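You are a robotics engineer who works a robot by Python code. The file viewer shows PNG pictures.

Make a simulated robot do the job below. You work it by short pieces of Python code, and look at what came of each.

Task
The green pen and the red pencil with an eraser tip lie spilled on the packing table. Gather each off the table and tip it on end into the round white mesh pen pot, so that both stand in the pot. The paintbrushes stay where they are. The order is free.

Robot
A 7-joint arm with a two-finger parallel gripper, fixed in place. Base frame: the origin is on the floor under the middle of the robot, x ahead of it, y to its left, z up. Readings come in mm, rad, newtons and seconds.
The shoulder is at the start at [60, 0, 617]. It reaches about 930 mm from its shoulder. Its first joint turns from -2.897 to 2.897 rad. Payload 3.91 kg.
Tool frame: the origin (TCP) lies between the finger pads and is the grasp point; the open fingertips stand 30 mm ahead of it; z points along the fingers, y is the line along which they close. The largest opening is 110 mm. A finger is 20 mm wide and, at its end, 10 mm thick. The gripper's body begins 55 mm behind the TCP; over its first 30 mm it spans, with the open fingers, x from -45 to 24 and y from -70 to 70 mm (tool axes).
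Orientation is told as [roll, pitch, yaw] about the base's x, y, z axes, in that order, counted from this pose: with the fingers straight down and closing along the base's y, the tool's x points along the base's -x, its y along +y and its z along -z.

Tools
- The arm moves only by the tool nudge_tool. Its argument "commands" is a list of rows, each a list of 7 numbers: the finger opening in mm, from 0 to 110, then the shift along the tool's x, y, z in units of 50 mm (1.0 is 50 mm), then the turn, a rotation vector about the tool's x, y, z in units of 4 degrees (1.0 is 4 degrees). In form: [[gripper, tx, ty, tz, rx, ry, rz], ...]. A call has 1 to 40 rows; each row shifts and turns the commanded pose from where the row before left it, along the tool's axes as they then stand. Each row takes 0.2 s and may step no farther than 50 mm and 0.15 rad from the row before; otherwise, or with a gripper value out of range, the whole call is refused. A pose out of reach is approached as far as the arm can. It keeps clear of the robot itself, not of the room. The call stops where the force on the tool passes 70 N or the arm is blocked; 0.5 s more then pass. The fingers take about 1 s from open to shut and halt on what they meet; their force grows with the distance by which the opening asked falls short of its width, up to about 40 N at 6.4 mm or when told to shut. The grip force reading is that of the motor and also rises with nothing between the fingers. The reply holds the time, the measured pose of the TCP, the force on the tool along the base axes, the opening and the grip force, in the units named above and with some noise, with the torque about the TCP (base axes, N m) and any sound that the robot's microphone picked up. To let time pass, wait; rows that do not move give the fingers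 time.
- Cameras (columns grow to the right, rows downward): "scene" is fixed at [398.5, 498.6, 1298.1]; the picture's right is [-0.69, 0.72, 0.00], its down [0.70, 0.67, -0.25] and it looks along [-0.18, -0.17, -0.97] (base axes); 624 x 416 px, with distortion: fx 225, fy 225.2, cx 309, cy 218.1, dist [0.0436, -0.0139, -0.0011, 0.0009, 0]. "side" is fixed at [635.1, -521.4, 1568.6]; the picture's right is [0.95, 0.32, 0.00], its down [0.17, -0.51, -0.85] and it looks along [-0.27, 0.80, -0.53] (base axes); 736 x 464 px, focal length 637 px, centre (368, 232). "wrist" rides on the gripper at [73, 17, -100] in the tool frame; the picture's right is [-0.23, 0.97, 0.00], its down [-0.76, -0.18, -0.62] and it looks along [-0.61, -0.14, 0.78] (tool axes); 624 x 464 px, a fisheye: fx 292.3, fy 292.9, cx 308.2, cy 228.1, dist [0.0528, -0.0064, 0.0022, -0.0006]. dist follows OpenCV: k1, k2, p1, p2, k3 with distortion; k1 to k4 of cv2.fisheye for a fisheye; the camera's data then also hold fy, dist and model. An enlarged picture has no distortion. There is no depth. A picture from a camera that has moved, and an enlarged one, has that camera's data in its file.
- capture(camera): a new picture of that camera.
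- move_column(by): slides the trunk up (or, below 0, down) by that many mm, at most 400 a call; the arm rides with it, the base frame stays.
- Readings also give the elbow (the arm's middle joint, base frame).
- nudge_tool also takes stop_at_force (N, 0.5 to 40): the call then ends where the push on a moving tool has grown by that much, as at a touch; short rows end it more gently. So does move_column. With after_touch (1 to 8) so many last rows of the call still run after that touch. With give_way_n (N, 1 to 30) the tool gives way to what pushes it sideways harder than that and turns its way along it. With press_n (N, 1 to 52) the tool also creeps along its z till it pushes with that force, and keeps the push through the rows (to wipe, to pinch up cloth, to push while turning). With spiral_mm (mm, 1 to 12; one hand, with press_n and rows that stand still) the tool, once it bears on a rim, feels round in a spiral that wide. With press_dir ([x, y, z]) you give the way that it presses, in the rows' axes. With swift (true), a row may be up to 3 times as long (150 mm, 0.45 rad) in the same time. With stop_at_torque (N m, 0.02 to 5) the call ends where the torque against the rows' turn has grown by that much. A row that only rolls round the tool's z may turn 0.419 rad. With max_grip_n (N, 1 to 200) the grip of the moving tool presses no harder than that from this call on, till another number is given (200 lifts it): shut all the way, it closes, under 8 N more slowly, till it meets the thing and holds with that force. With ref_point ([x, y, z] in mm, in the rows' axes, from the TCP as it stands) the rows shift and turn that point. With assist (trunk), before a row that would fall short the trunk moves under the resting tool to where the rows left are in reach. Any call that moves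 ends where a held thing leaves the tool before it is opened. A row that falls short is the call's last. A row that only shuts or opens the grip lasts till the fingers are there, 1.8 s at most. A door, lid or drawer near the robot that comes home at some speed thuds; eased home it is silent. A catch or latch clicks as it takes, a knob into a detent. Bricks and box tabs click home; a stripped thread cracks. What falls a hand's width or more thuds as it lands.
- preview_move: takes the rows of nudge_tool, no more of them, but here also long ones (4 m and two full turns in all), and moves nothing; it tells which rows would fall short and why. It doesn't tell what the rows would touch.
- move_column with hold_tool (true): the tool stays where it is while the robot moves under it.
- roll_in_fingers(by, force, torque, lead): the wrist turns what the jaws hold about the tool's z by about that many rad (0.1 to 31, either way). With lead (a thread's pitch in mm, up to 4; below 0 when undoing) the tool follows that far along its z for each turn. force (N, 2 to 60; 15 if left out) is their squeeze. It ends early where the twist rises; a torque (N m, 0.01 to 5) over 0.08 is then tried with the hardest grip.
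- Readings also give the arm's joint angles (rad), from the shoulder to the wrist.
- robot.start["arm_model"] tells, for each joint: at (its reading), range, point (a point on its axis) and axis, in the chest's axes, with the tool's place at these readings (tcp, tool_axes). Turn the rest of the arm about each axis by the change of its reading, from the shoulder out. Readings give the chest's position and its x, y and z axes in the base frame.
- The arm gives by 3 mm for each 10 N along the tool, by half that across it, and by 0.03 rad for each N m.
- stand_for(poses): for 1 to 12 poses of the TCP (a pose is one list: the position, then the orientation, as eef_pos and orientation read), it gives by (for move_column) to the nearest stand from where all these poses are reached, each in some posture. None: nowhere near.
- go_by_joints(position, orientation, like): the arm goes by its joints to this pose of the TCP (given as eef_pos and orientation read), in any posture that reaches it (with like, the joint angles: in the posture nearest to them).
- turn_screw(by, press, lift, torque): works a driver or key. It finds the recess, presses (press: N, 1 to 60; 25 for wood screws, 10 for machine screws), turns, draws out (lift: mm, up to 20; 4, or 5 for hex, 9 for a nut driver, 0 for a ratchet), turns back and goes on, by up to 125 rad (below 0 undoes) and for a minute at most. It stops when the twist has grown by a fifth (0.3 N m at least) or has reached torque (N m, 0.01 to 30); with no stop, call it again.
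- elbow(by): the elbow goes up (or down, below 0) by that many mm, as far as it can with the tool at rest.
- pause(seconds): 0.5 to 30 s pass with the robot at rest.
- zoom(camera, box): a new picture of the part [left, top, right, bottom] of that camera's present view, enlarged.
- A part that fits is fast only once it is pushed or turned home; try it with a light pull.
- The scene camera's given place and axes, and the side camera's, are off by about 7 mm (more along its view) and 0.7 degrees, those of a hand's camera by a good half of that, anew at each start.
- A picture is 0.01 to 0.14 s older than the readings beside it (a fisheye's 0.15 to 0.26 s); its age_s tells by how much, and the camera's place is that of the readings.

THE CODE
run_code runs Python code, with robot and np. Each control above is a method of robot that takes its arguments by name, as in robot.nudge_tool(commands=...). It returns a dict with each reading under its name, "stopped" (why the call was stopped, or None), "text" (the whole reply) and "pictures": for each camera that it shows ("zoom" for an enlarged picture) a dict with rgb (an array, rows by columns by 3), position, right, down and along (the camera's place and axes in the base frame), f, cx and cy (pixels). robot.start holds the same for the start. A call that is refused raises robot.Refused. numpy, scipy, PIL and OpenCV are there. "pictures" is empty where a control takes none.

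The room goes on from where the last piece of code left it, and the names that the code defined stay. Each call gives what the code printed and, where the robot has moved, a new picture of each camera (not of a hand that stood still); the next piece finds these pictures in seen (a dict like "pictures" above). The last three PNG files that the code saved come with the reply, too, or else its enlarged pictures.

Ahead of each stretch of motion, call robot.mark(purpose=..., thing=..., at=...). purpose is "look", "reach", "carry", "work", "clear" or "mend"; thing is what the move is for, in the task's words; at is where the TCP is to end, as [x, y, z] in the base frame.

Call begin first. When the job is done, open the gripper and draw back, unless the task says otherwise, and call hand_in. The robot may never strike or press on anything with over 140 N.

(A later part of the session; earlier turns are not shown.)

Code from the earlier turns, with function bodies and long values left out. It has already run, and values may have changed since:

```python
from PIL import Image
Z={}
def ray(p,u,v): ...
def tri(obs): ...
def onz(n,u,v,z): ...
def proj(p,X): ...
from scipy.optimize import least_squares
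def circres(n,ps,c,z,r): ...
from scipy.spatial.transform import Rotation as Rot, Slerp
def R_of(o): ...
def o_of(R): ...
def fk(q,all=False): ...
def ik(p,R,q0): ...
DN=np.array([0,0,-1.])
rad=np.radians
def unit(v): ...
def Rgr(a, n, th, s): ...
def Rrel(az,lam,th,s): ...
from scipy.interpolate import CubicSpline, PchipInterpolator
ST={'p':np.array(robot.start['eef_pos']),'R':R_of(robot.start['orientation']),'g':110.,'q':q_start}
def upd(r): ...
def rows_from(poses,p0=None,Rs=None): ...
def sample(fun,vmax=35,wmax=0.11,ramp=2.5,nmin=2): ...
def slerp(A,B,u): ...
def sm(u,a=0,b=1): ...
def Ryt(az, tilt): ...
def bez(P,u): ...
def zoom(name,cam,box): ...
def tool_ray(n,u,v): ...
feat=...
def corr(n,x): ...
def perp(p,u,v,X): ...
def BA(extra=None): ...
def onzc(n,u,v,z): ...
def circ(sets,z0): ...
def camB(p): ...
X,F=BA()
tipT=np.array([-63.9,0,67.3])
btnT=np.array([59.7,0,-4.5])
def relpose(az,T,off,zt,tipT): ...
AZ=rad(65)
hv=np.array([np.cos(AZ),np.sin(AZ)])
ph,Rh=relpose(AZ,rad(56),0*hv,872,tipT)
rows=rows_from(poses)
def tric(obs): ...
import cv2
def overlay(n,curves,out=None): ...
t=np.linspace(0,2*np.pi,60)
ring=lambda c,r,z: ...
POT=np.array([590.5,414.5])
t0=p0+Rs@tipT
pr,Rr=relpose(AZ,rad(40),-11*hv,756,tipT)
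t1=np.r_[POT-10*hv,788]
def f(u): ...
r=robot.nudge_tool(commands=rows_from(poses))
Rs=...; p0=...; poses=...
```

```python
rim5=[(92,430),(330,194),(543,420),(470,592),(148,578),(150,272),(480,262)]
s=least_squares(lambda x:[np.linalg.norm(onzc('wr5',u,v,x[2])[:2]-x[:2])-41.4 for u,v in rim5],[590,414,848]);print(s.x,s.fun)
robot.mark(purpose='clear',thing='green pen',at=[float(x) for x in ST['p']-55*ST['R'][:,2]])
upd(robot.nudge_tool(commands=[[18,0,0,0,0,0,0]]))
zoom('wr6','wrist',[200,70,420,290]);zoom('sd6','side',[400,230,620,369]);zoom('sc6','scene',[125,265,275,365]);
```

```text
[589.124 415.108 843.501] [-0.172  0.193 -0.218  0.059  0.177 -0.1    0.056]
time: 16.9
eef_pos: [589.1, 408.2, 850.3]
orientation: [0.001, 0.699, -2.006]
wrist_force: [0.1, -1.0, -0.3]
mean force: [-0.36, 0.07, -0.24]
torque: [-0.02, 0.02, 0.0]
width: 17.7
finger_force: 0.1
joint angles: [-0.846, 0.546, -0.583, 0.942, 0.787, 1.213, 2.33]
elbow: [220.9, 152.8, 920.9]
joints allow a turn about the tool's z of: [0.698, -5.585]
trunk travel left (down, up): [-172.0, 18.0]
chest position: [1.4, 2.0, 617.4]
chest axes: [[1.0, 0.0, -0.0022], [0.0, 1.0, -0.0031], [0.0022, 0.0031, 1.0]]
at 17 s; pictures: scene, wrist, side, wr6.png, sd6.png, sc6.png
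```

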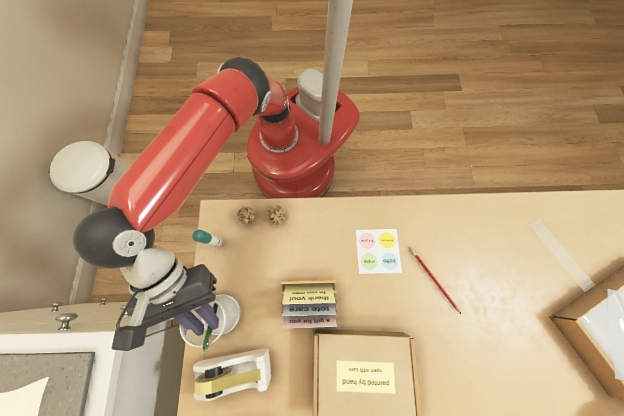

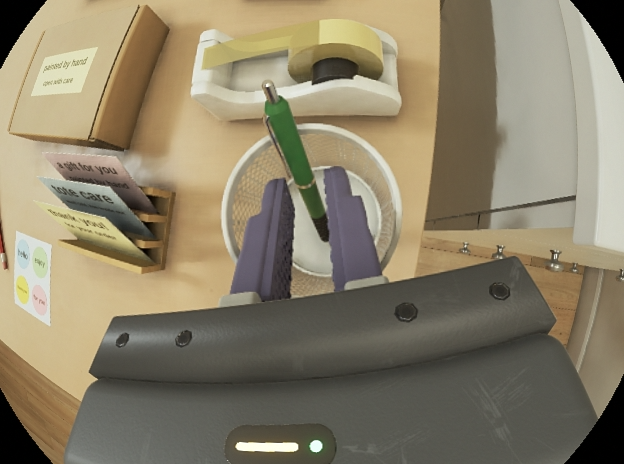

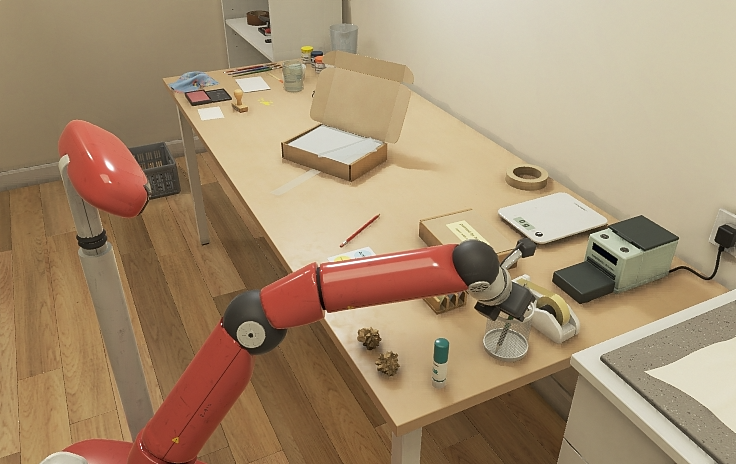

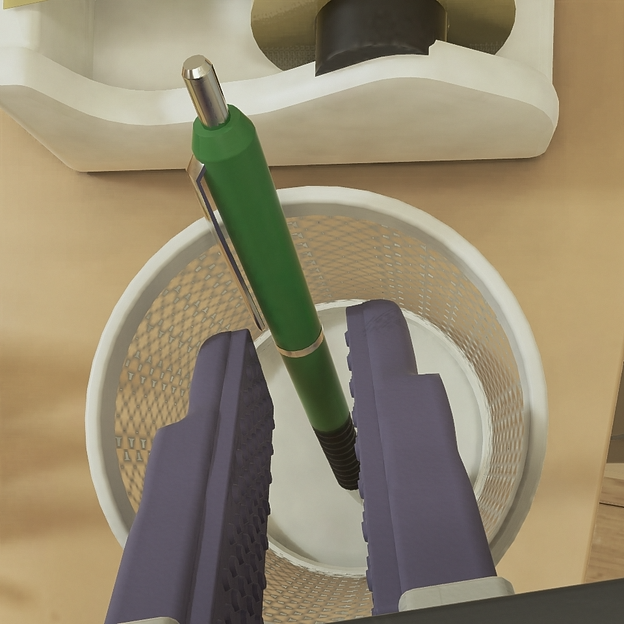

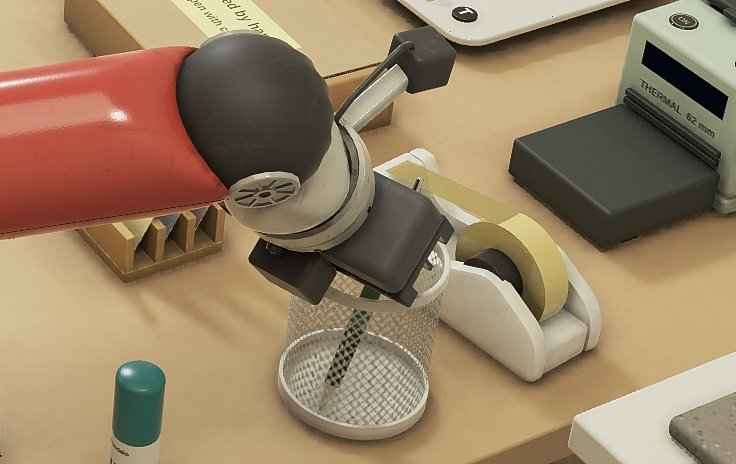

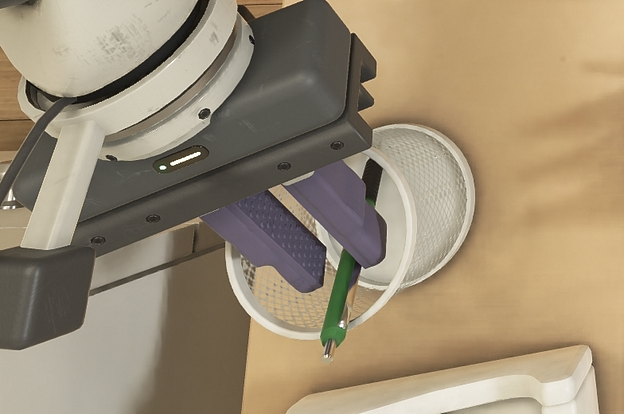

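```python
rim6=[(85,430),(330,186),(548,420),(497,578),(125,553),(150,259),(480,251)]
s=least_squares(lambda x:[np.linalg.norm(onzc('wr6',u,v,x[2])[:2]-x[:2])-41.4 for u,v in rim6],[590,414,848]);print(s.x,s.fun)
print('pen btn',tric([('sc6',327,359),('sd6',419,178),('wr6',197,64)]),'tip',onzc('sd6',320,409,753))
print('pcl from wr4',onzc('wr4_pcl',299,60,754.5),onzc('wr4_pcl',286,372,754.5),F['pcl_tip'],F['pcl_end'])
a_pcl=F['pcl_tip']-F['pcl_end'];a_pcl[2]=0;a_pcl=unit(a_pcl);az_pcl=np.arctan2(a_pcl[1],a_pcl[0])
TH2=rad(28)
Rg2=Ryt(az_pcl,TH2);corner2=np.array([-10,0,30.])
c=F['pcl_tip']-122*a_pcl;c[2]=751
pg2=c-Rg2@corner2;hov2=pg2+[0,0,35];print(pg2,np.degrees(az_pcl))
p0=ST['p'].copy();Rs=ST['R'].copy()
out=unit(-Rs[:,2]+np.array([0,0,0.15]));pa=p0+45*out
def f(u):
    if u<0.1: return p0+(pa-p0)*u/0.1,Rs,18
    w=(u-0.1)/0.9
    return bez([pa,pa+50*out,[400,520,925],hov2+[10,-10,90],hov2],w),slerp(Rs,Rg2,sm(w,0.05,0.9)),18 if w<0.25 else 30
poses=sample(f,vmax=36,wmax=0.1,ramp=3);rows=rows_from(poses)
q=ST['q']
for P,Q,g in poses:
    q,e=ik(P,Q,q);print(P,P+Q@corner2,g,q,round(e,1))
print(robot.preview_move(commands=rows_from(poses+[(pg2,Rg2,30)]))['text'])
```

```text
[589.872 414.97  847.173] [-0.009  0.119 -0.601  0.63  -0.305  0.181 -0.038]
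pen btn (array([608.175, 457.864, 875.096]), [1.2, 2.3, 3.1]) tip [577.424 391.107 753.   ]
pcl from wr4 [224.431 796.247 754.5  ] [181.403 627.493 754.5  ] [223.9   797.947 754.849] [182.382 627.68  754.759]
[193.754 674.314 782.183] 76.2963593914986
[587.658 405.112 855.149] [592.596 415.662 825.75 ] 18 [-0.84   0.548 -0.585  0.931  0.785  1.226  2.335] 0.0
[583.333 395.846 869.697] [588.271 406.397 840.298] 18 [-0.833  0.53  -0.59   0.917  0.779  1.257  2.343] 0.0
[574.226 382.271 893.863] [579.164 392.821 864.464] 18 [-0.825  0.501 -0.598  0.889  0.768  1.31   2.36 ] 0.0
[545.461 395.749 907.881] [550.173 406.03  878.35 ] 18 [-0.894  0.462 -0.608  0.903  0.722  1.32   2.41 ] 0.0
[516.839 416.19  912.979] [521.211 426.053 883.254] 18 [-0.971  0.44  -0.614  0.916  0.673  1.32   2.461] 0.0
[488.752 437.879 915.243] [492.77  447.289 885.321] 30 [-1.045  0.427 -0.616  0.92   0.629  1.322  2.514] 0.0
[460.936 460.028 915.857] [464.603 468.97  885.747] 30 [-1.115  0.424 -0.617  0.916  0.589  1.326  2.567] 0.0
[433.27  482.363 915.239] [436.592 490.828 884.951] 30 [-1.181  0.429 -0.616  0.903  0.554  1.334  2.621] 0.0
[405.69 504.75 913.55] [408.678 512.734 883.098] 30 [-1.24   0.442 -0.614  0.881  0.525  1.346  2.674] 0.0
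[378.168 527.106 910.825] [380.835 534.609 880.221] 30 [-1.294  0.463 -0.611  0.849  0.502  1.362  2.726] 0.0
[350.698 549.366 907.005] [353.061 556.393 876.263] 30 [-1.341  0.492 -0.608  0.808  0.486  1.382  2.778] 0.0
[323.302 571.465 901.935] [325.379 578.028 871.071] 30 [-1.382  0.529 -0.603  0.757  0.475  1.405  2.829] 0.0
[296.038 593.32  895.336] [297.852 599.441 864.364] 30 [-1.417  0.572 -0.597  0.696  0.469  1.429  2.879] 0.0
[269.046 614.799 886.714] [270.625 620.512 855.651] 30 [-1.446  0.622 -0.592  0.628  0.467  1.454  2.93 ] 0.0
[242.66  635.626 875.155] [244.046 640.992 844.022] 30 [-1.473  0.674 -0.586  0.563  0.466  1.472  2.979] 0.0
[217.858 655.068 858.802] [219.12  660.205 827.624] 30 [-1.534  0.728 -0.68   0.535  0.54   1.474  3.002] 0.0
[200.827 668.449 838.794] [202.072 673.554 807.611] 30 [-1.604  0.747 -0.757  0.593  0.587  1.426  3.002] 0.0
[194.705 673.445 822.965] [195.95  678.55  791.782] 30 [-1.644  0.739 -0.763  0.669  0.577  1.369  2.994] 0.0
[193.754 674.314 817.183] [194.999 679.42  786.   ] 30 [-1.656  0.734 -0.764  0.7    0.574  1.347  2.989] 0.0
every row is in reach
at 17 s; pictures: scene, wrist, side
```

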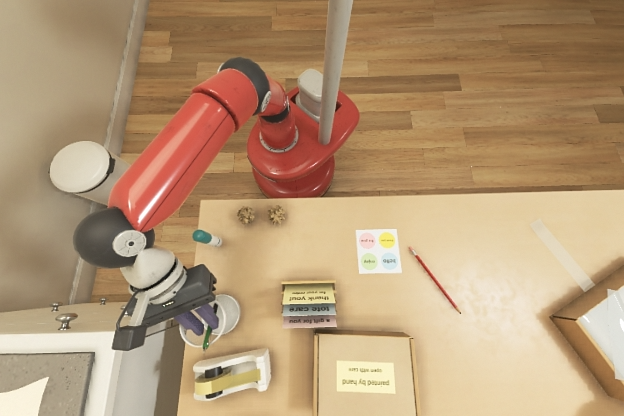

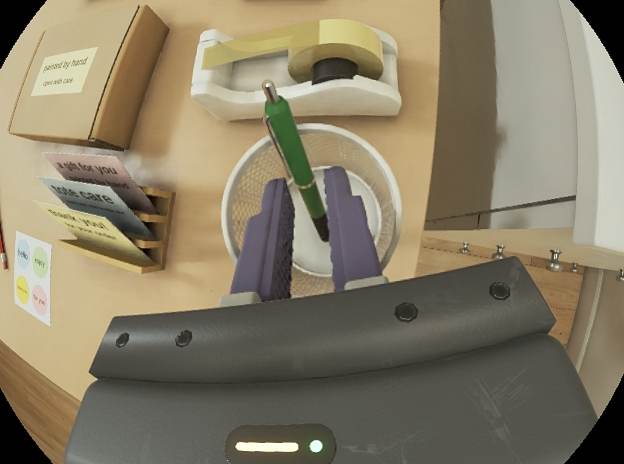

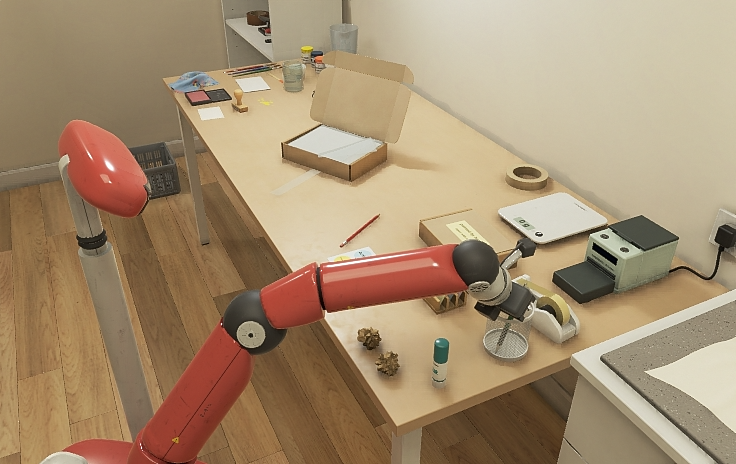

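```python
TH2=rad(30);Rg2=Ryt(az_pcl,TH2);pg2=c-Rg2@corner2;hov2=pg2+[0,0,30]
W=np.array([p0,p0+25*out,p0+50*out,[535,392,917],[420,485,910],[280,600,868],[205,664,828],hov2])
d=np.r_[0,np.cumsum(np.linalg.norm(np.diff(W,axis=0),axis=1))];sp=CubicSpline(d/d[-1],W,bc_type='natural')
def f(u): return sp(u),slerp(Rs,Rg2,sm(u,0.25,1)),18 if u<0.35 else 30
poses=sample(f,vmax=36,wmax=0.1,ramp=4);rows=rows_from(poses)
q=ST['q']
for P,Q,g in poses:
    q,e=ik(P,Q,q);print(P,P+Q@corner2,g,q,round(e,1))
tip2=Rg2.T@(F['pcl_tip']-pg2);print(tip2)
POT=np.array([590.2,414.7])
def carry2(pa,Ra,azh,Th,off,zt):
    pb,Rb=relpose(azh+np.pi,-Th,off,zt,tip2)
    az0=np.arctan2(Ra[1,0],Ra[0,0]);E=Ryt(az0,TH2).T@Ra
    def f(u):
        return bez([pa,pa+[0,-15,110],[340,520,1010],pb],u),slerp(Ra,Rb,sm(u,0.02,1.0)*0.5+0.5*np.clip((u-0.05)/0.95,0,1)),0
    return sample(f,vmax=32,wmax=0.125)
for azh in (5,):
    ps=carry2(pg2,Rg2,rad(azh),rad(60),np.array([8,-14]),868)
    q2=q
    for P,Q,g in ps:
        q2,e=ik(P,Q,q2);print(P,P+Q@tip2,q2,round(e,1))
    pr2,Rr2=relpose(rad(azh)+np.pi,-rad(50),np.array([5,-14]),756,tip2)
    print(len(ps),robot.preview_move(commands=rows_from(poses[1::2]+[poses[-1],(pg2,Rg2,30)]+ps+[(pr2,Rr2,0)]))['text'])
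```

```text
[587.882 405.977 853.949] [592.82  416.527 824.55 ] 18 [-0.841  0.55  -0.584  0.932  0.786  1.223  2.334] 0.0
[584.504 399.124 864.868] [589.442 409.674 835.469] 18 [-0.837  0.535 -0.588  0.923  0.781  1.246  2.34 ] 0.0
[580.329 386.778 882.852] [585.267 397.329 853.453] 18 [-0.823  0.517 -0.594  0.898  0.776  1.289  2.349] 0.0
[562.078 381.347 905.252] [567.016 391.897 875.853] 18 [-0.848  0.474 -0.605  0.898  0.75   1.32   2.379] 0.0
[531.549 393.768 918.05 ] [536.487 404.318 888.651] 18 [-0.933  0.418 -0.616  0.946  0.695  1.301  2.432] 0.0
[501.733 412.077 923.867] [506.671 422.627 894.468] 18 [-1.025  0.375 -0.622  0.991  0.636  1.267  2.494] 0.0
[473.931 434.135 923.551] [478.808 444.623 894.12 ] 18 [-1.114  0.349 -0.624  1.027  0.58   1.23   2.558] 0.0
[448.122 458.026 918.538] [452.802 468.307 889.002] 30 [-1.192  0.342 -0.621  1.049  0.534  1.202  2.616] 0.0
[423.093 482.104 910.991] [427.467 492.056 881.295] 30 [-1.258  0.347 -0.616  1.058  0.496  1.184  2.667] 0.0
[397.363 505.24  902.874] [401.354 514.762 872.984] 30 [-1.318  0.36  -0.61   1.057  0.465  1.177  2.714] 0.0
[370.796 527.41  894.75 ] [374.358 536.427 864.65 ] 30 [-1.372  0.378 -0.602  1.047  0.439  1.179  2.757] 0.0
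[343.751 549.011 886.667] [346.872 557.479 856.36 ] 30 [-1.42   0.403 -0.594  1.027  0.419  1.189  2.799] 0.0
[316.56  570.458 878.665] [319.257 578.37  848.167] 30 [-1.462  0.435 -0.585  0.995  0.405  1.205  2.839] 0.0
[289.53  592.149 870.776] [291.846 599.532 840.114] 30 [-1.498  0.475 -0.575  0.949  0.397  1.227  2.879] 0.0
[262.947 614.379 862.871] [264.939 621.293 832.078] 30 [-1.526  0.524 -0.566  0.886  0.394  1.253  2.921] 0.0
[237.144 636.613 852.784] [238.881 643.14  821.891] 30 [-1.551  0.579 -0.558  0.819  0.394  1.276  2.964] 0.0
[216.009 654.79  839.131] [217.589 661.073 808.179] 30 [-1.575  0.623 -0.552  0.782  0.393  1.276  2.999] 0.0
[202.763 665.827 825.194] [204.281 672.011 794.219] 30 [-1.62   0.652 -0.605  0.788  0.432  1.259  3.002] 0.0
[195.761 671.456 815.351] [197.264 677.617 784.371] 30 [-1.647  0.665 -0.634  0.805  0.452  1.24   3.002] 0.0
[193.497 673.26  811.981] [194.999 679.42  781.   ] 30 [-1.656  0.669 -0.644  0.812  0.459  1.233  3.002] 0.0
[97.58   0.    87.667]
[193.643 672.314 788.024] [224.047 797.001 760.893] [-1.687  0.648 -0.645  0.926  0.453  1.147  2.98 ] 0.0
[195.63  668.346 805.153] [223.92  793.096 776.1  ] [-1.665  0.657 -0.644  0.851  0.445  1.222  2.968] 0.0
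[201.723 660.353 827.664] [222.594 784.655 791.323] [-1.606  0.703 -0.636  0.673  0.424  1.389  2.902] 0.0
[209.776 651.434 846.26 ] [223.753 774.221 802.267] [-1.522  0.778 -0.623  0.437  0.42   1.574  2.836] 0.0
[219.191 641.878 862.563] [226.897 762.104 810.664] [-1.434  0.845 -0.551  0.211  0.366  1.725  2.77 ] 5.5
[229.721 631.803 877.283] [231.872 748.46  817.336] [-1.417  0.821 -0.44   0.211  0.215  1.752  2.661] 13.0
[241.252 621.266 890.801] [238.641 733.397 822.779] [-1.399  0.8   -0.325  0.211  0.059  1.777  2.548] 19.2
[253.738 610.292 903.347] [247.225 717.004 827.338] [-1.381  0.782 -0.225  0.211 -0.089  1.8    2.43 ] 24.0
[267.171 598.886 915.068] [257.674 699.363 831.275] [-1.355  0.767 -0.08   0.211 -0.278  1.821  2.311] 27.5
[281.577 587.037 926.063] [270.055 680.553 834.798] [-1.335  0.755  0.006  0.211 -0.417  1.838  2.182] 29.5
[297.01  574.722 936.394] [284.451 660.65  838.078] [-1.325  0.745  0.004  0.211 -0.48   1.845  2.042] 30.1
[313.554 561.906 946.1  ] [300.962 639.726 841.254] [-1.311  0.737  0.005  0.211 -0.544  1.846  1.9  ] 29.2
[331.329 548.535 955.201] [319.706 617.844 844.438] [-1.296  0.729 -0.015  0.211 -0.586  1.839  1.755] 26.9
[350.5   534.535 963.693] [340.837 595.052 847.713] [-1.27   0.722  0.012  0.211 -0.664  1.827  1.614] 23.4
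[371.299 519.803 971.555] [364.559 571.372 851.128] [-1.243  0.716  0.007  0.211 -0.704  1.804  1.471] 18.6
[394.058 504.193 978.734] [391.159 546.784 854.699] [-1.206  0.71   0.019  0.211 -0.75   1.775  1.33 ] 12.9
[418.841 487.761 985.045] [420.567 521.617 858.325] [-1.163  0.705  0.031  0.211 -0.783  1.737  1.192] 6.6
[444.265 471.488 990.046] [450.911 497.525 861.652] [-1.115  0.7    0.032  0.211 -0.791  1.693  1.064] 0.4
[470.108 455.525 993.733] [481.681 474.768 864.493] [-1.056  0.559  0.039  0.5   -0.789  1.52   1.053] 0.0
[496.312 439.911 996.14 ] [512.602 453.383 866.678] [-0.997  0.505  0.044  0.611 -0.787  1.41   0.988] 0.0
[522.825 424.682 997.3  ] [543.446 433.369 868.046] [-0.936  0.475  0.048  0.679 -0.78   1.314  0.917] 0.0
[549.598 409.868 997.243] [574.026 414.698 868.452] [-0.874  0.461  0.053  0.719 -0.765  1.231  0.845] 0.0
[565.766 401.191 996.636] [592.185 404.123 868.181] [-0.837  0.46   0.057  0.731 -0.754  1.186  0.802] 0.0
[571.171 398.335 996.34 ] [598.2 400.7 868. ] [-0.824  0.461  0.059  0.733 -0.75   1.172  0.788] 0.0
24 would fall short: row 17, 18, 19, 20, 21, 22, 23, 24, 25, 26, 27, 28, 29, 30, 31, 32, 33, 34, 35, 36, 37 (row 17: the arm is stretched; short by 13.0 mm and 0.087 rad; another posture of the arm reaches the last pose; with assist the robot looks for a place from which the rows are in reach)
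at 17 s; pictures: scene, wrist, side
```

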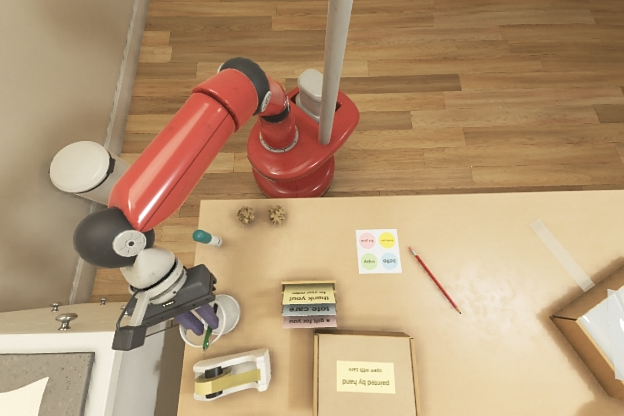

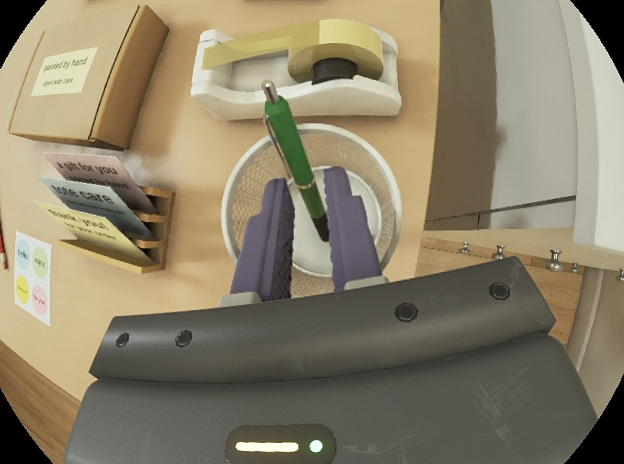

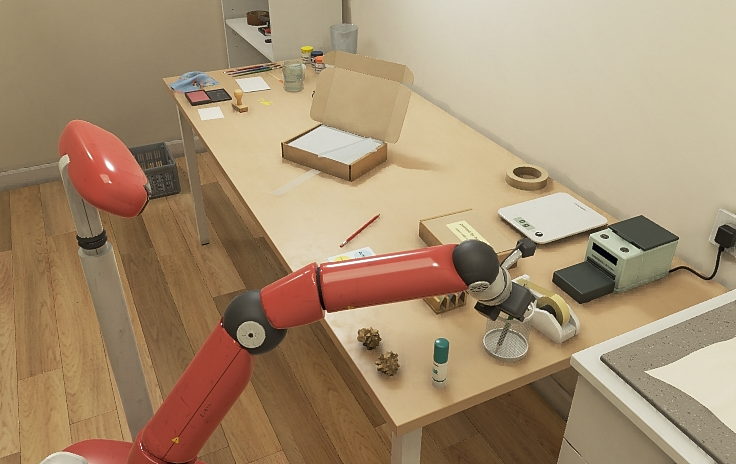

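```python
def Rar(az,T,roll): return Ryt(az,T)@Rot.from_rotvec([0,0,roll]).as_matrix()
def carry2(pa,Ra,azh,Th,off,zt):
    pb,Rb=relpose(azh+np.pi,-Th,off,zt,tip2)
    assert np.allclose(Rb,Rar(azh,Th,-np.pi))
    az0=np.arctan2(Ra[1,0],Ra[0,0]);E=Ryt(az0,TH2).T@Ra
    def f(u):
        w=0.5*sm(u,0.06,1.0)+0.5*np.clip((u-0.06)/0.94,0,1)
        return bez([pa,pa+[0,-25,110],[320,470,990],pb],u),Rar(az0+(azh-az0)*u**2,TH2+(Th-TH2)*u,-np.pi*w)@slerp(E,np.eye(3),u),0
    return sample(f,vmax=32,wmax=0.135)
for azh in (5,):
    ps=carry2(pg2,Rg2,rad(azh),rad(60),np.array([8,-14]),868)
    q2=q
    for P,Q,g in ps:
        q2,e=ik(P,Q,q2);print(P,P+Q@tip2,q2,round(e,1))
    pr2,Rr2=relpose(rad(azh)+np.pi,-rad(50),np.array([5,-14]),756,tip2)
    print(len(ps),robot.preview_move(commands=rows_from(poses[1::2]+[(pg2,Rg2,30)]+ps+[(pr2,Rr2,0)]))['text'])
```

```text
[193.62 671.76 787.92] [224.134 796.677 762.001] [-1.694  0.639 -0.646  0.945  0.452  1.128  2.978] 0.0
[195.341 665.884 804.789] [225.13  791.647 782.352] [-1.702  0.609 -0.653  0.955  0.442  1.12   2.964] 0.0
[200.464 655.295 825.85 ] [219.32  783.767 807.232] [-1.705  0.561 -0.645  0.979  0.409  1.101  2.842] 0.0
[207.157 644.236 842.778] [215.164 774.088 825.997] [-1.707  0.516 -0.638  1.006  0.374  1.083  2.718] 0.0
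[214.964 632.877 857.401] [212.481 762.961 840.692] [-1.706  0.475 -0.63   1.033  0.338  1.065  2.594] 0.0
[223.709 621.281 870.495] [211.347 750.582 852.177] [-1.704  0.436 -0.623  1.058  0.3    1.048  2.471] 0.0
[233.319 609.479 882.469] [211.934 737.095 860.931] [-1.701  0.399 -0.616  1.082  0.261  1.032  2.349] 0.0
[243.772 597.485 893.574] [214.454 722.612 867.29 ] [-1.696  0.364 -0.611  1.103  0.221  1.018  2.228] 0.0
[255.075 585.305 903.971] [219.136 707.222 871.537] [-1.689  0.332 -0.606  1.123  0.18   1.005  2.107] 0.0
[267.261 572.941 913.772] [226.213 690.99  873.94 ] [-1.68   0.303 -0.602  1.14   0.138  0.993  1.987] 0.0
[280.385 560.387 923.055] [235.911 673.957 874.773] [-1.67   0.276 -0.6    1.155  0.097  0.983  1.868] 0.0
[294.523 547.639 931.877] [248.443 656.135 874.324] [-1.658  0.252 -0.599  1.166  0.055  0.974  1.749] 0.0
[309.778 534.685 940.278] [264.006 637.505 872.897] [-1.644  0.232 -0.599  1.175  0.013  0.967  1.631] 0.0
[326.282 521.512 948.282] [282.776 618.017 870.814] [-1.628  0.215 -0.601  1.18  -0.029  0.961  1.513] 0.0
[344.209 508.106 955.903] [304.909 597.587 868.406] [-1.609  0.203 -0.606  1.181 -0.069  0.956  1.396] 0.0
[363.784 494.448 963.14 ] [330.538 576.103 866.009] [-1.586  0.197 -0.612  1.176 -0.109  0.953  1.279] 0.0
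[385.302 480.522 969.976] [359.78  553.425 863.952] [-1.558  0.198 -0.62   1.166 -0.146  0.951  1.163] 0.0
[409.152 466.317 976.371] [392.739 529.407 862.54 ] [-1.524  0.208 -0.631  1.147 -0.179  0.952  1.048] 0.0
[435.406 452.066 982.165] [428.906 504.335 862.028] [-1.481  0.229 -0.643  1.117 -0.208  0.955  0.939] 0.0
[462.575 438.743 986.958] [465.545 479.962 862.461] [-1.432  0.263 -0.656  1.075 -0.229  0.963  0.843] 0.0
[490.404 426.504 990.747] [501.79  456.76  863.616] [-1.375  0.308 -0.668  1.019 -0.242  0.978  0.761] 0.0
[518.815 415.391 993.571] [537.207 435.047 865.186] [-1.309  0.366 -0.678  0.944 -0.246  1.002  0.696] 0.0
[547.729 405.442 995.466] [571.551 415.137 866.836] [-1.232  0.44  -0.686  0.843 -0.241  1.041  0.645] 0.0
[565.287 400.04  996.174] [591.606 404.177 867.731] [-1.178  0.493 -0.688  0.764 -0.233  1.075  0.622] 0.0
[571.171 398.335 996.34 ] [598.2 400.7 868. ] [-1.158  0.512 -0.689  0.733 -0.23   1.089  0.615] 0.0
25 every row is in reach
at 17 s; pictures: scene, wrist, side
```

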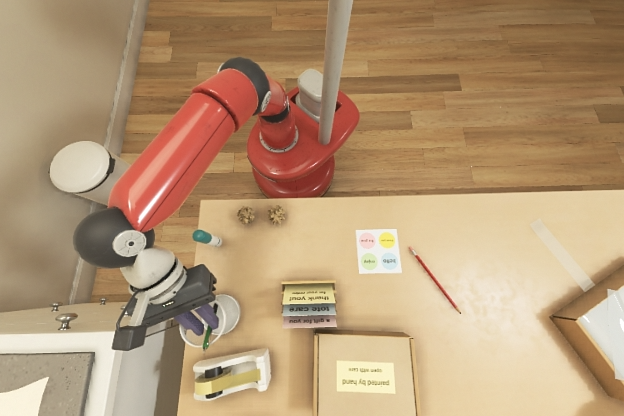

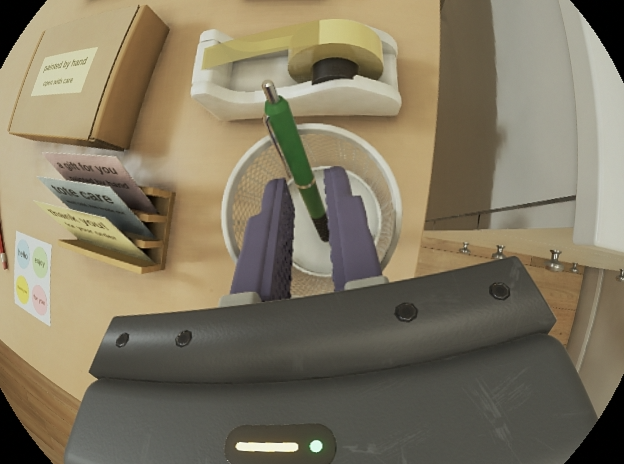

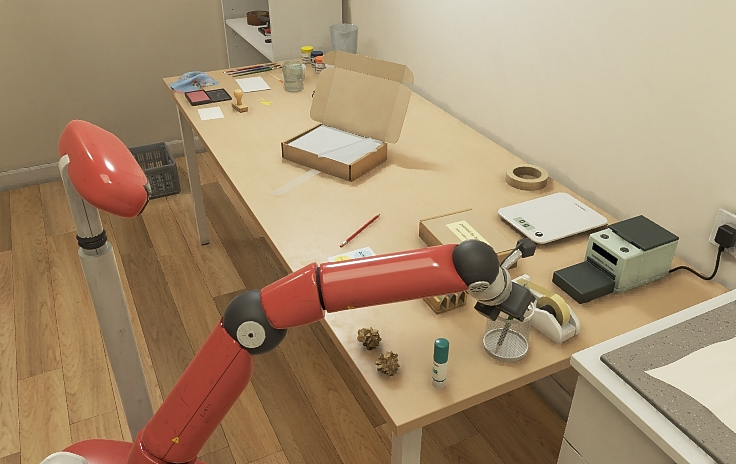

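```python
robot.mark(purpose='reach',thing='red pencil with an eraser tip',at=[float(x) for x in pg2])
upd(robot.nudge_tool(commands=rows));print(hov2,o_of(Rg2))
```

```text
time: 22.1
eef_pos: [193.3, 672.6, 811.4]
orientation: [0.007, 0.526, -1.811]
wrist_force: [-0.5, 0.0, 0.3]
torque: [0.0, 0.02, 0.01]
width: 29.9
finger_force: 0.0
joint angles: [-1.655, 0.649, -0.618, 0.831, 0.426, 1.218, 3.011]
elbow: [61.6, 250.4, 894.4]
joints allow a turn about the tool's z of: [0.0, -6.283]
trunk travel left (down, up): [-172.0, 18.0]
chest position: [-0.1, 1.8, 617.2]
chest axes: [[1.0, 0.0, 0.0], [0.0, 1.0, -0.0046], [0.0, 0.0046, 1.0]]
[193.497 673.26  811.981] [ 0.     0.524 -1.81 ]
at 22 s; pictures: scene, wrist, side
```

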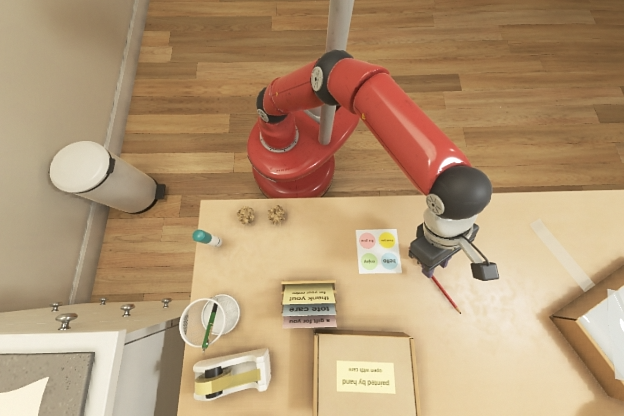

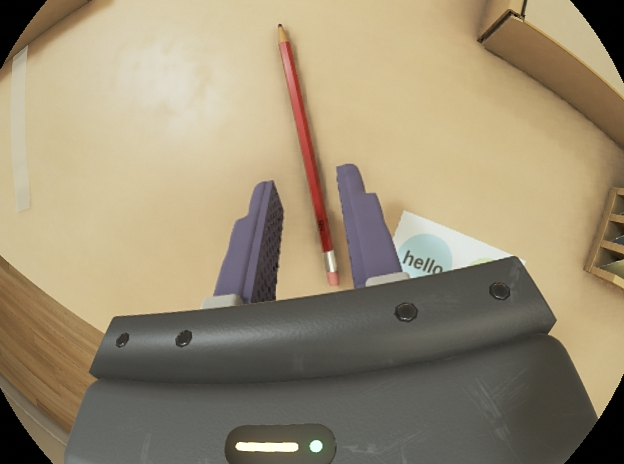

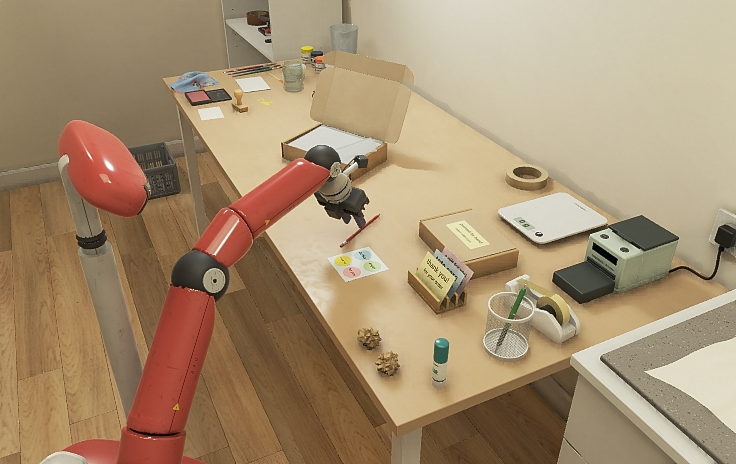

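```python
zoom('wr7','wrist',[160,20,440,300]);zoom('sd7','side',[295,195,418,273]);zoom('sc7','scene',[160,280,280,360]);
```

```text
at 22 s; pictures: wr7.png, sd7.png, sc7.png
```

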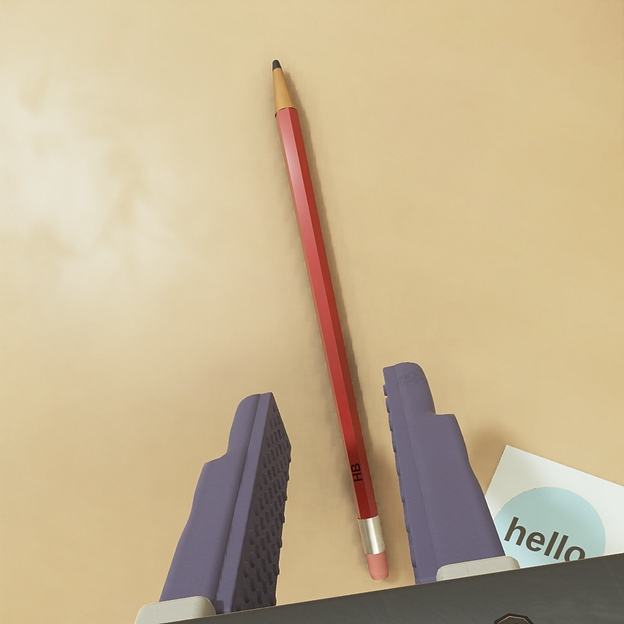

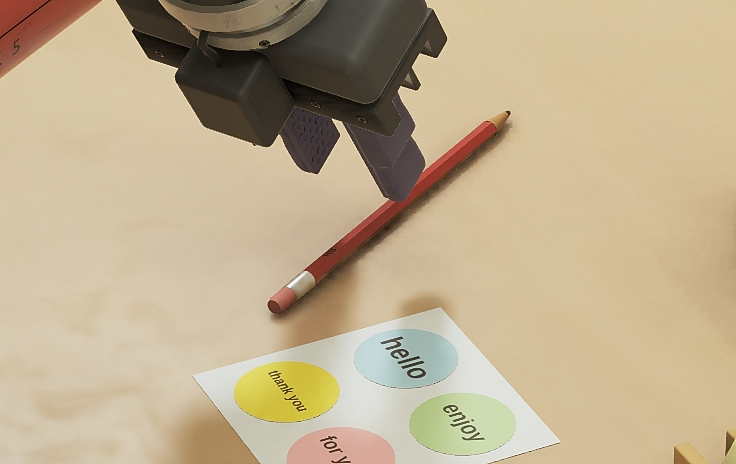

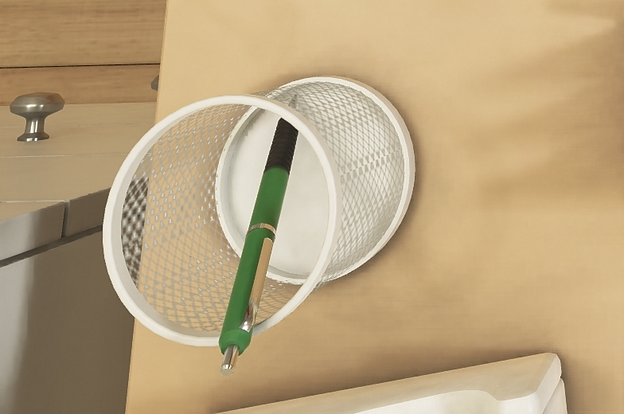

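```python
print(onzc('wr7',276,60,754.5),onzc('wr7',379.5,579,754.5),onzc('wr7',506,445,751),F['stk'])
print(ST['R'].T@(Z['wr7']['position']-ST['p']))
feat['pcl_tip']=feat['pcl_tip']+[('wr7',276,60)]
feat['pcl_end']=feat['pcl_end']+[('wr7',379.5,578)]
feat['stk']=feat['stk']+[('wr7',506,445)]
X,F=BA()
print([ST['R'].T@(F[k]-ST['p']) for k in ('pcl_tip','pcl_end')])
zoom('sd7p','side',[445,275,578,363]);
```

```text
[224.122 795.576 754.5  ] [181.62  625.048 754.5  ] [241.648 650.784 751.   ] [241.895 652.557 751.35 ]
[  74.07    17.139 -100.378]
cost 12.651903710178015 175 cams [[ 1.849  1.609 -1.212  0.002 -0.001  0.002]
 [ 1.844 -6.793  8.892 -0.002 -0.003 -0.003]
 [ 0.28  -2.231  2.441 -0.    -0.005  0.004]] table etc [751.05    9.457   1.008  30.084] [0.665 0.348 0.237 0.471]
pen_tip [284.445 347.064 755.91 ] [0.2, 0.7, 0.6, 0.2, 0.3]
pen_btn [221.728 474.697 756.139] [0.3, 0.2, 0.7, 0.5]
pen_ring [248.041 421.725 757.095] [0.4, 0.6, 1.0, 0.3, 0.1]
pcl_tip [223.514 795.27  754.778] [0.3, 0.2, 0.8, 0.3]
pcl_end [182.163 626.07  754.707] [0.3, 0.2, 0.3]
pcl_fer [188.115 649.399 755.037] [0.6, 0.6, 1.3]
stk [241.429 651.126 751.226] [0.1, 0.2, 0.1]
stk2 [238.156 506.685 751.244] [0.1, 0.2, 0.3, 0.1]
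stk3 [167.789 576.892 751.237] [0.5, 0.1]
stk4 [312.29  580.477 751.24 ] [0.4, 0.1]
card_y_r [471.94  498.484 824.606] [0.7, 0.7]
card_y_l [399.26 572.08 823.94] [0.1, 0.1]
card_p_r [502.534 529.066 823.757] [0.3, 0.3]
glue [493.824 282.714 847.78 ] [0.0, 0.0]
[array([ 80.83 ,  -0.623, 112.397]), array([-69.841,   0.077,  25.009])]
at 22 s; pictures: sd7p.png
```

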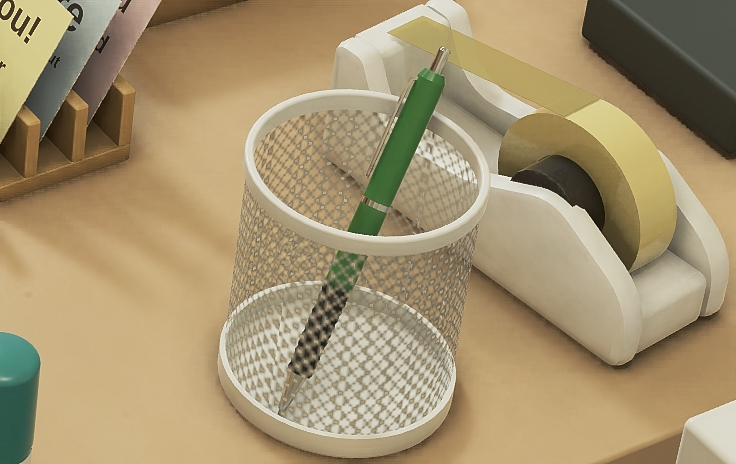

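```python
p0=ST['p'].copy();Rs=ST['R'].copy()
c=F['pcl_tip']-121*a_pcl;c[2]=750.8;pg2=c-Rg2@corner2;p1=pg2+[0,0,6];print(pg2)
poses=sample(lambda u:(p0+(p1-p0)*u,slerp(Rs,Rg2,0.6*u),24),vmax=14,ramp=1.5)
r=robot.nudge_tool(commands=rows_from(poses));upd(r)
if not r['stopped']:
    dz=min(7,ST['p'][2]-pg2[2]);p0=ST['p'].copy()
    upd(robot.nudge_tool(commands=rows_from([(p0+DN*dz*u,ST['R'],24) for u in (0.4,0.7,0.88,1)]),stop_at_force=3))
zoom('wr8','wrist',[245,140,375,270]);zoom('sd8','side',[295,195,418,273]);
```

```text
[193.348 671.555 781.781]
time: 23.3
eef_pos: [193.8, 672.5, 787.9]
orientation: [-0.004, 0.52, -1.813]
wrist_force: [-1.4, -0.5, 0.7]
torque: [0.0, -0.01, 0.02]
width: 24.0
finger_force: 0.2
joint angles: [-1.674, 0.634, -0.611, 0.929, 0.426, 1.145, 2.993]
elbow: [57.3, 245.6, 903.0]
joints allow a turn about the tool's z of: [0.0, -6.283]
trunk travel left (down, up): [-172.0, 18.0]
chest position: [-0.1, 1.9, 617.2]
chest axes: [[1.0, 0.0, 0.0], [0.0, 1.0, -0.0046], [0.0, 0.0046, 1.0]]
time: 24.4
eef_pos: [192.7, 673.1, 783.5]
orientation: [-0.002, 0.522, -1.813]
wrist_force: [0.2, 0.0, 0.3]
torque: [-0.01, 0.01, 0.02]
width: 24.0
finger_force: 0.1
joint angles: [-1.679, 0.632, -0.611, 0.948, 0.424, 1.129, 2.993]
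elbow: [54.9, 247.4, 901.8]
joints allow a turn about the tool's z of: [0.0, -6.283]
trunk travel left (down, up): [-172.0, 18.0]
chest position: [-0.1, 1.8, 617.2]
chest axes: [[1.0, 0.0, 0.0001], [0.0, 1.0, -0.0046], [-0.0001, 0.0046, 1.0]]
at 24 s; pictures: scene, wrist, side, wr8.png, sd8.png
```

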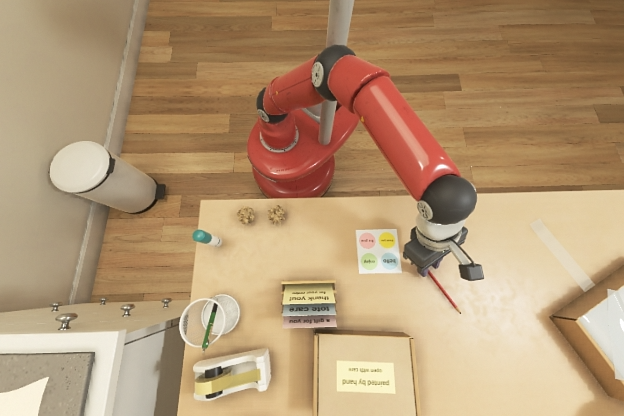

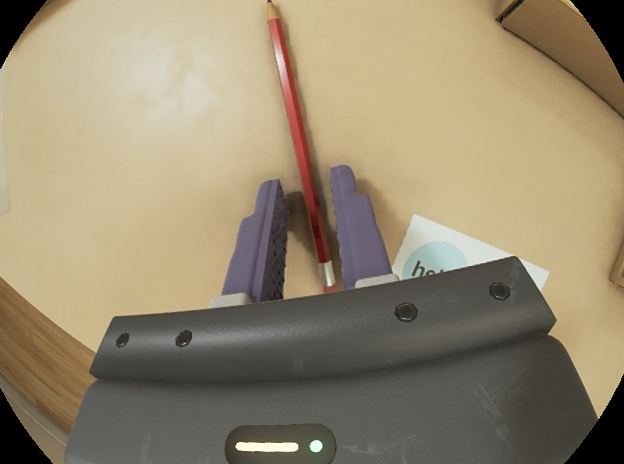

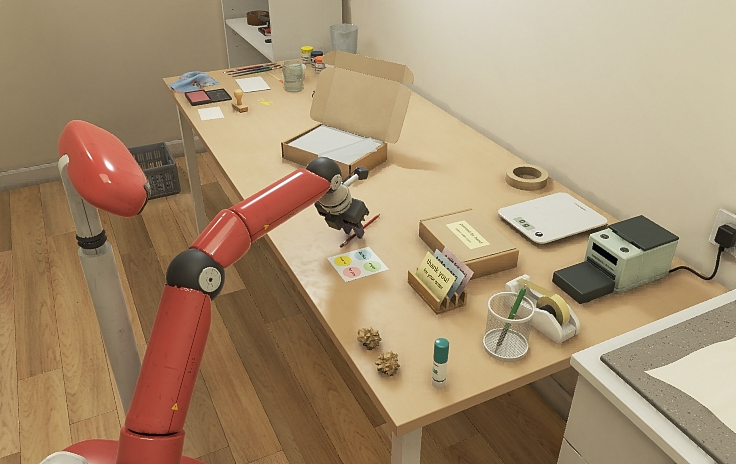

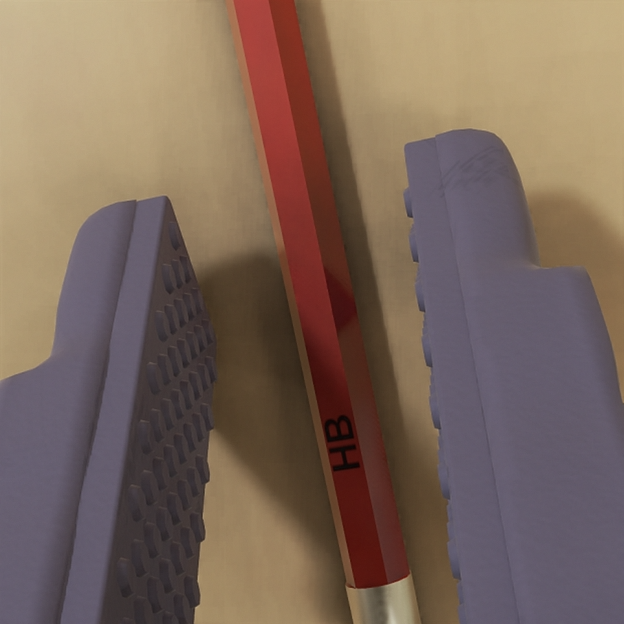

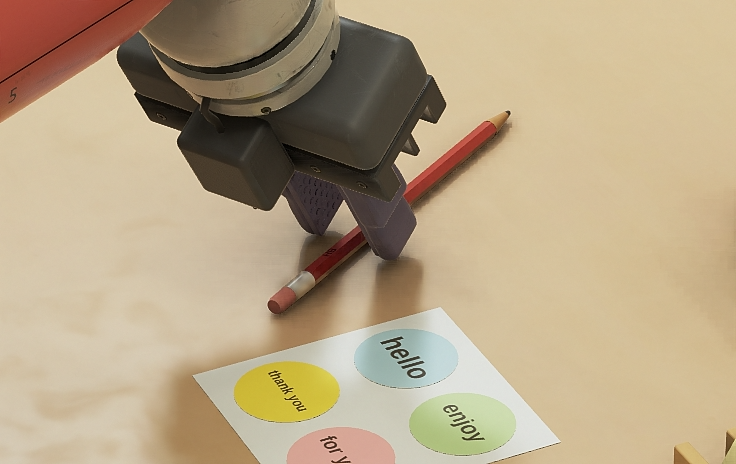

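```python
print(Z['wr8']['position']-ST['R']@np.array([74,17,-100.2]))
p0=ST['p'].copy()
r=robot.nudge_tool(commands=rows_from([(p0+DN*2.2*u,ST['R'],24) for u in (0.6,1)]),stop_at_force=2.5);upd(r)
if ST['p'][2]<782.3 and abs(r['wrist_force'][2])<3:
    upd(robot.nudge_tool(commands=[[0,0,0,0,0,0,0]],max_grip_n=22))
zoom('wr9','wrist',[245,140,375,270]);zoom('sd9','side',[295,195,418,273]);zoom('wr9b','wrist',[160,0,450,290]);
```

```text
[192.596 674.639 783.076]
time: 25.7
eef_pos: [193.9, 673.2, 781.0]
orientation: [-0.002, 0.522, -1.813]
wrist_force: [0.6, 0.6, -0.3]
torque: [-0.02, -0.01, -0.02]
width: 24.0
finger_force: 0.1
joint angles: [-1.679, 0.632, -0.611, 0.955, 0.424, 1.122, 2.99]
elbow: [54.9, 247.4, 901.8]
joints allow a turn about the tool's z of: [0.0, -6.283]
trunk travel left (down, up): [-172.0, 18.0]
chest position: [-0.1, 1.8, 617.1]
chest axes: [[1.0, 0.0, 0.0], [0.0, 1.0, -0.0046], [0.0, 0.0046, 1.0]]
stopped in row 2: the force on the tool changed by as much as was asked; the commanded pose now lies on the row's line, as far along as the tool got
time: 26.9
eef_pos: [192.8, 674.3, 782.0]
orientation: [0.001, 0.522, -1.812]
wrist_force: [-0.7, -0.1, 1.8]
mean force: [-0.18, 0.03, 0.84]
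torque: [0.05, -0.06, 0.01]
width: 6.1
finger_force: 35.8
joint angles: [-1.677, 0.635, -0.609, 0.948, 0.424, 1.127, 2.991]
elbow: [55.9, 249.1, 902.0]
joints allow a turn about the tool's z of: [0.0, -6.283]
trunk travel left (down, up): [-172.0, 18.0]
chest position: [-0.2, 1.7, 617.2]
chest axes: [[1.0, 0.0, 0.0001], [0.0, 1.0, -0.0043], [-0.0001, 0.0043, 1.0]]
at 27 s; pictures: scene, wrist, side, wr9.png, sd9.png, wr9b.png
```

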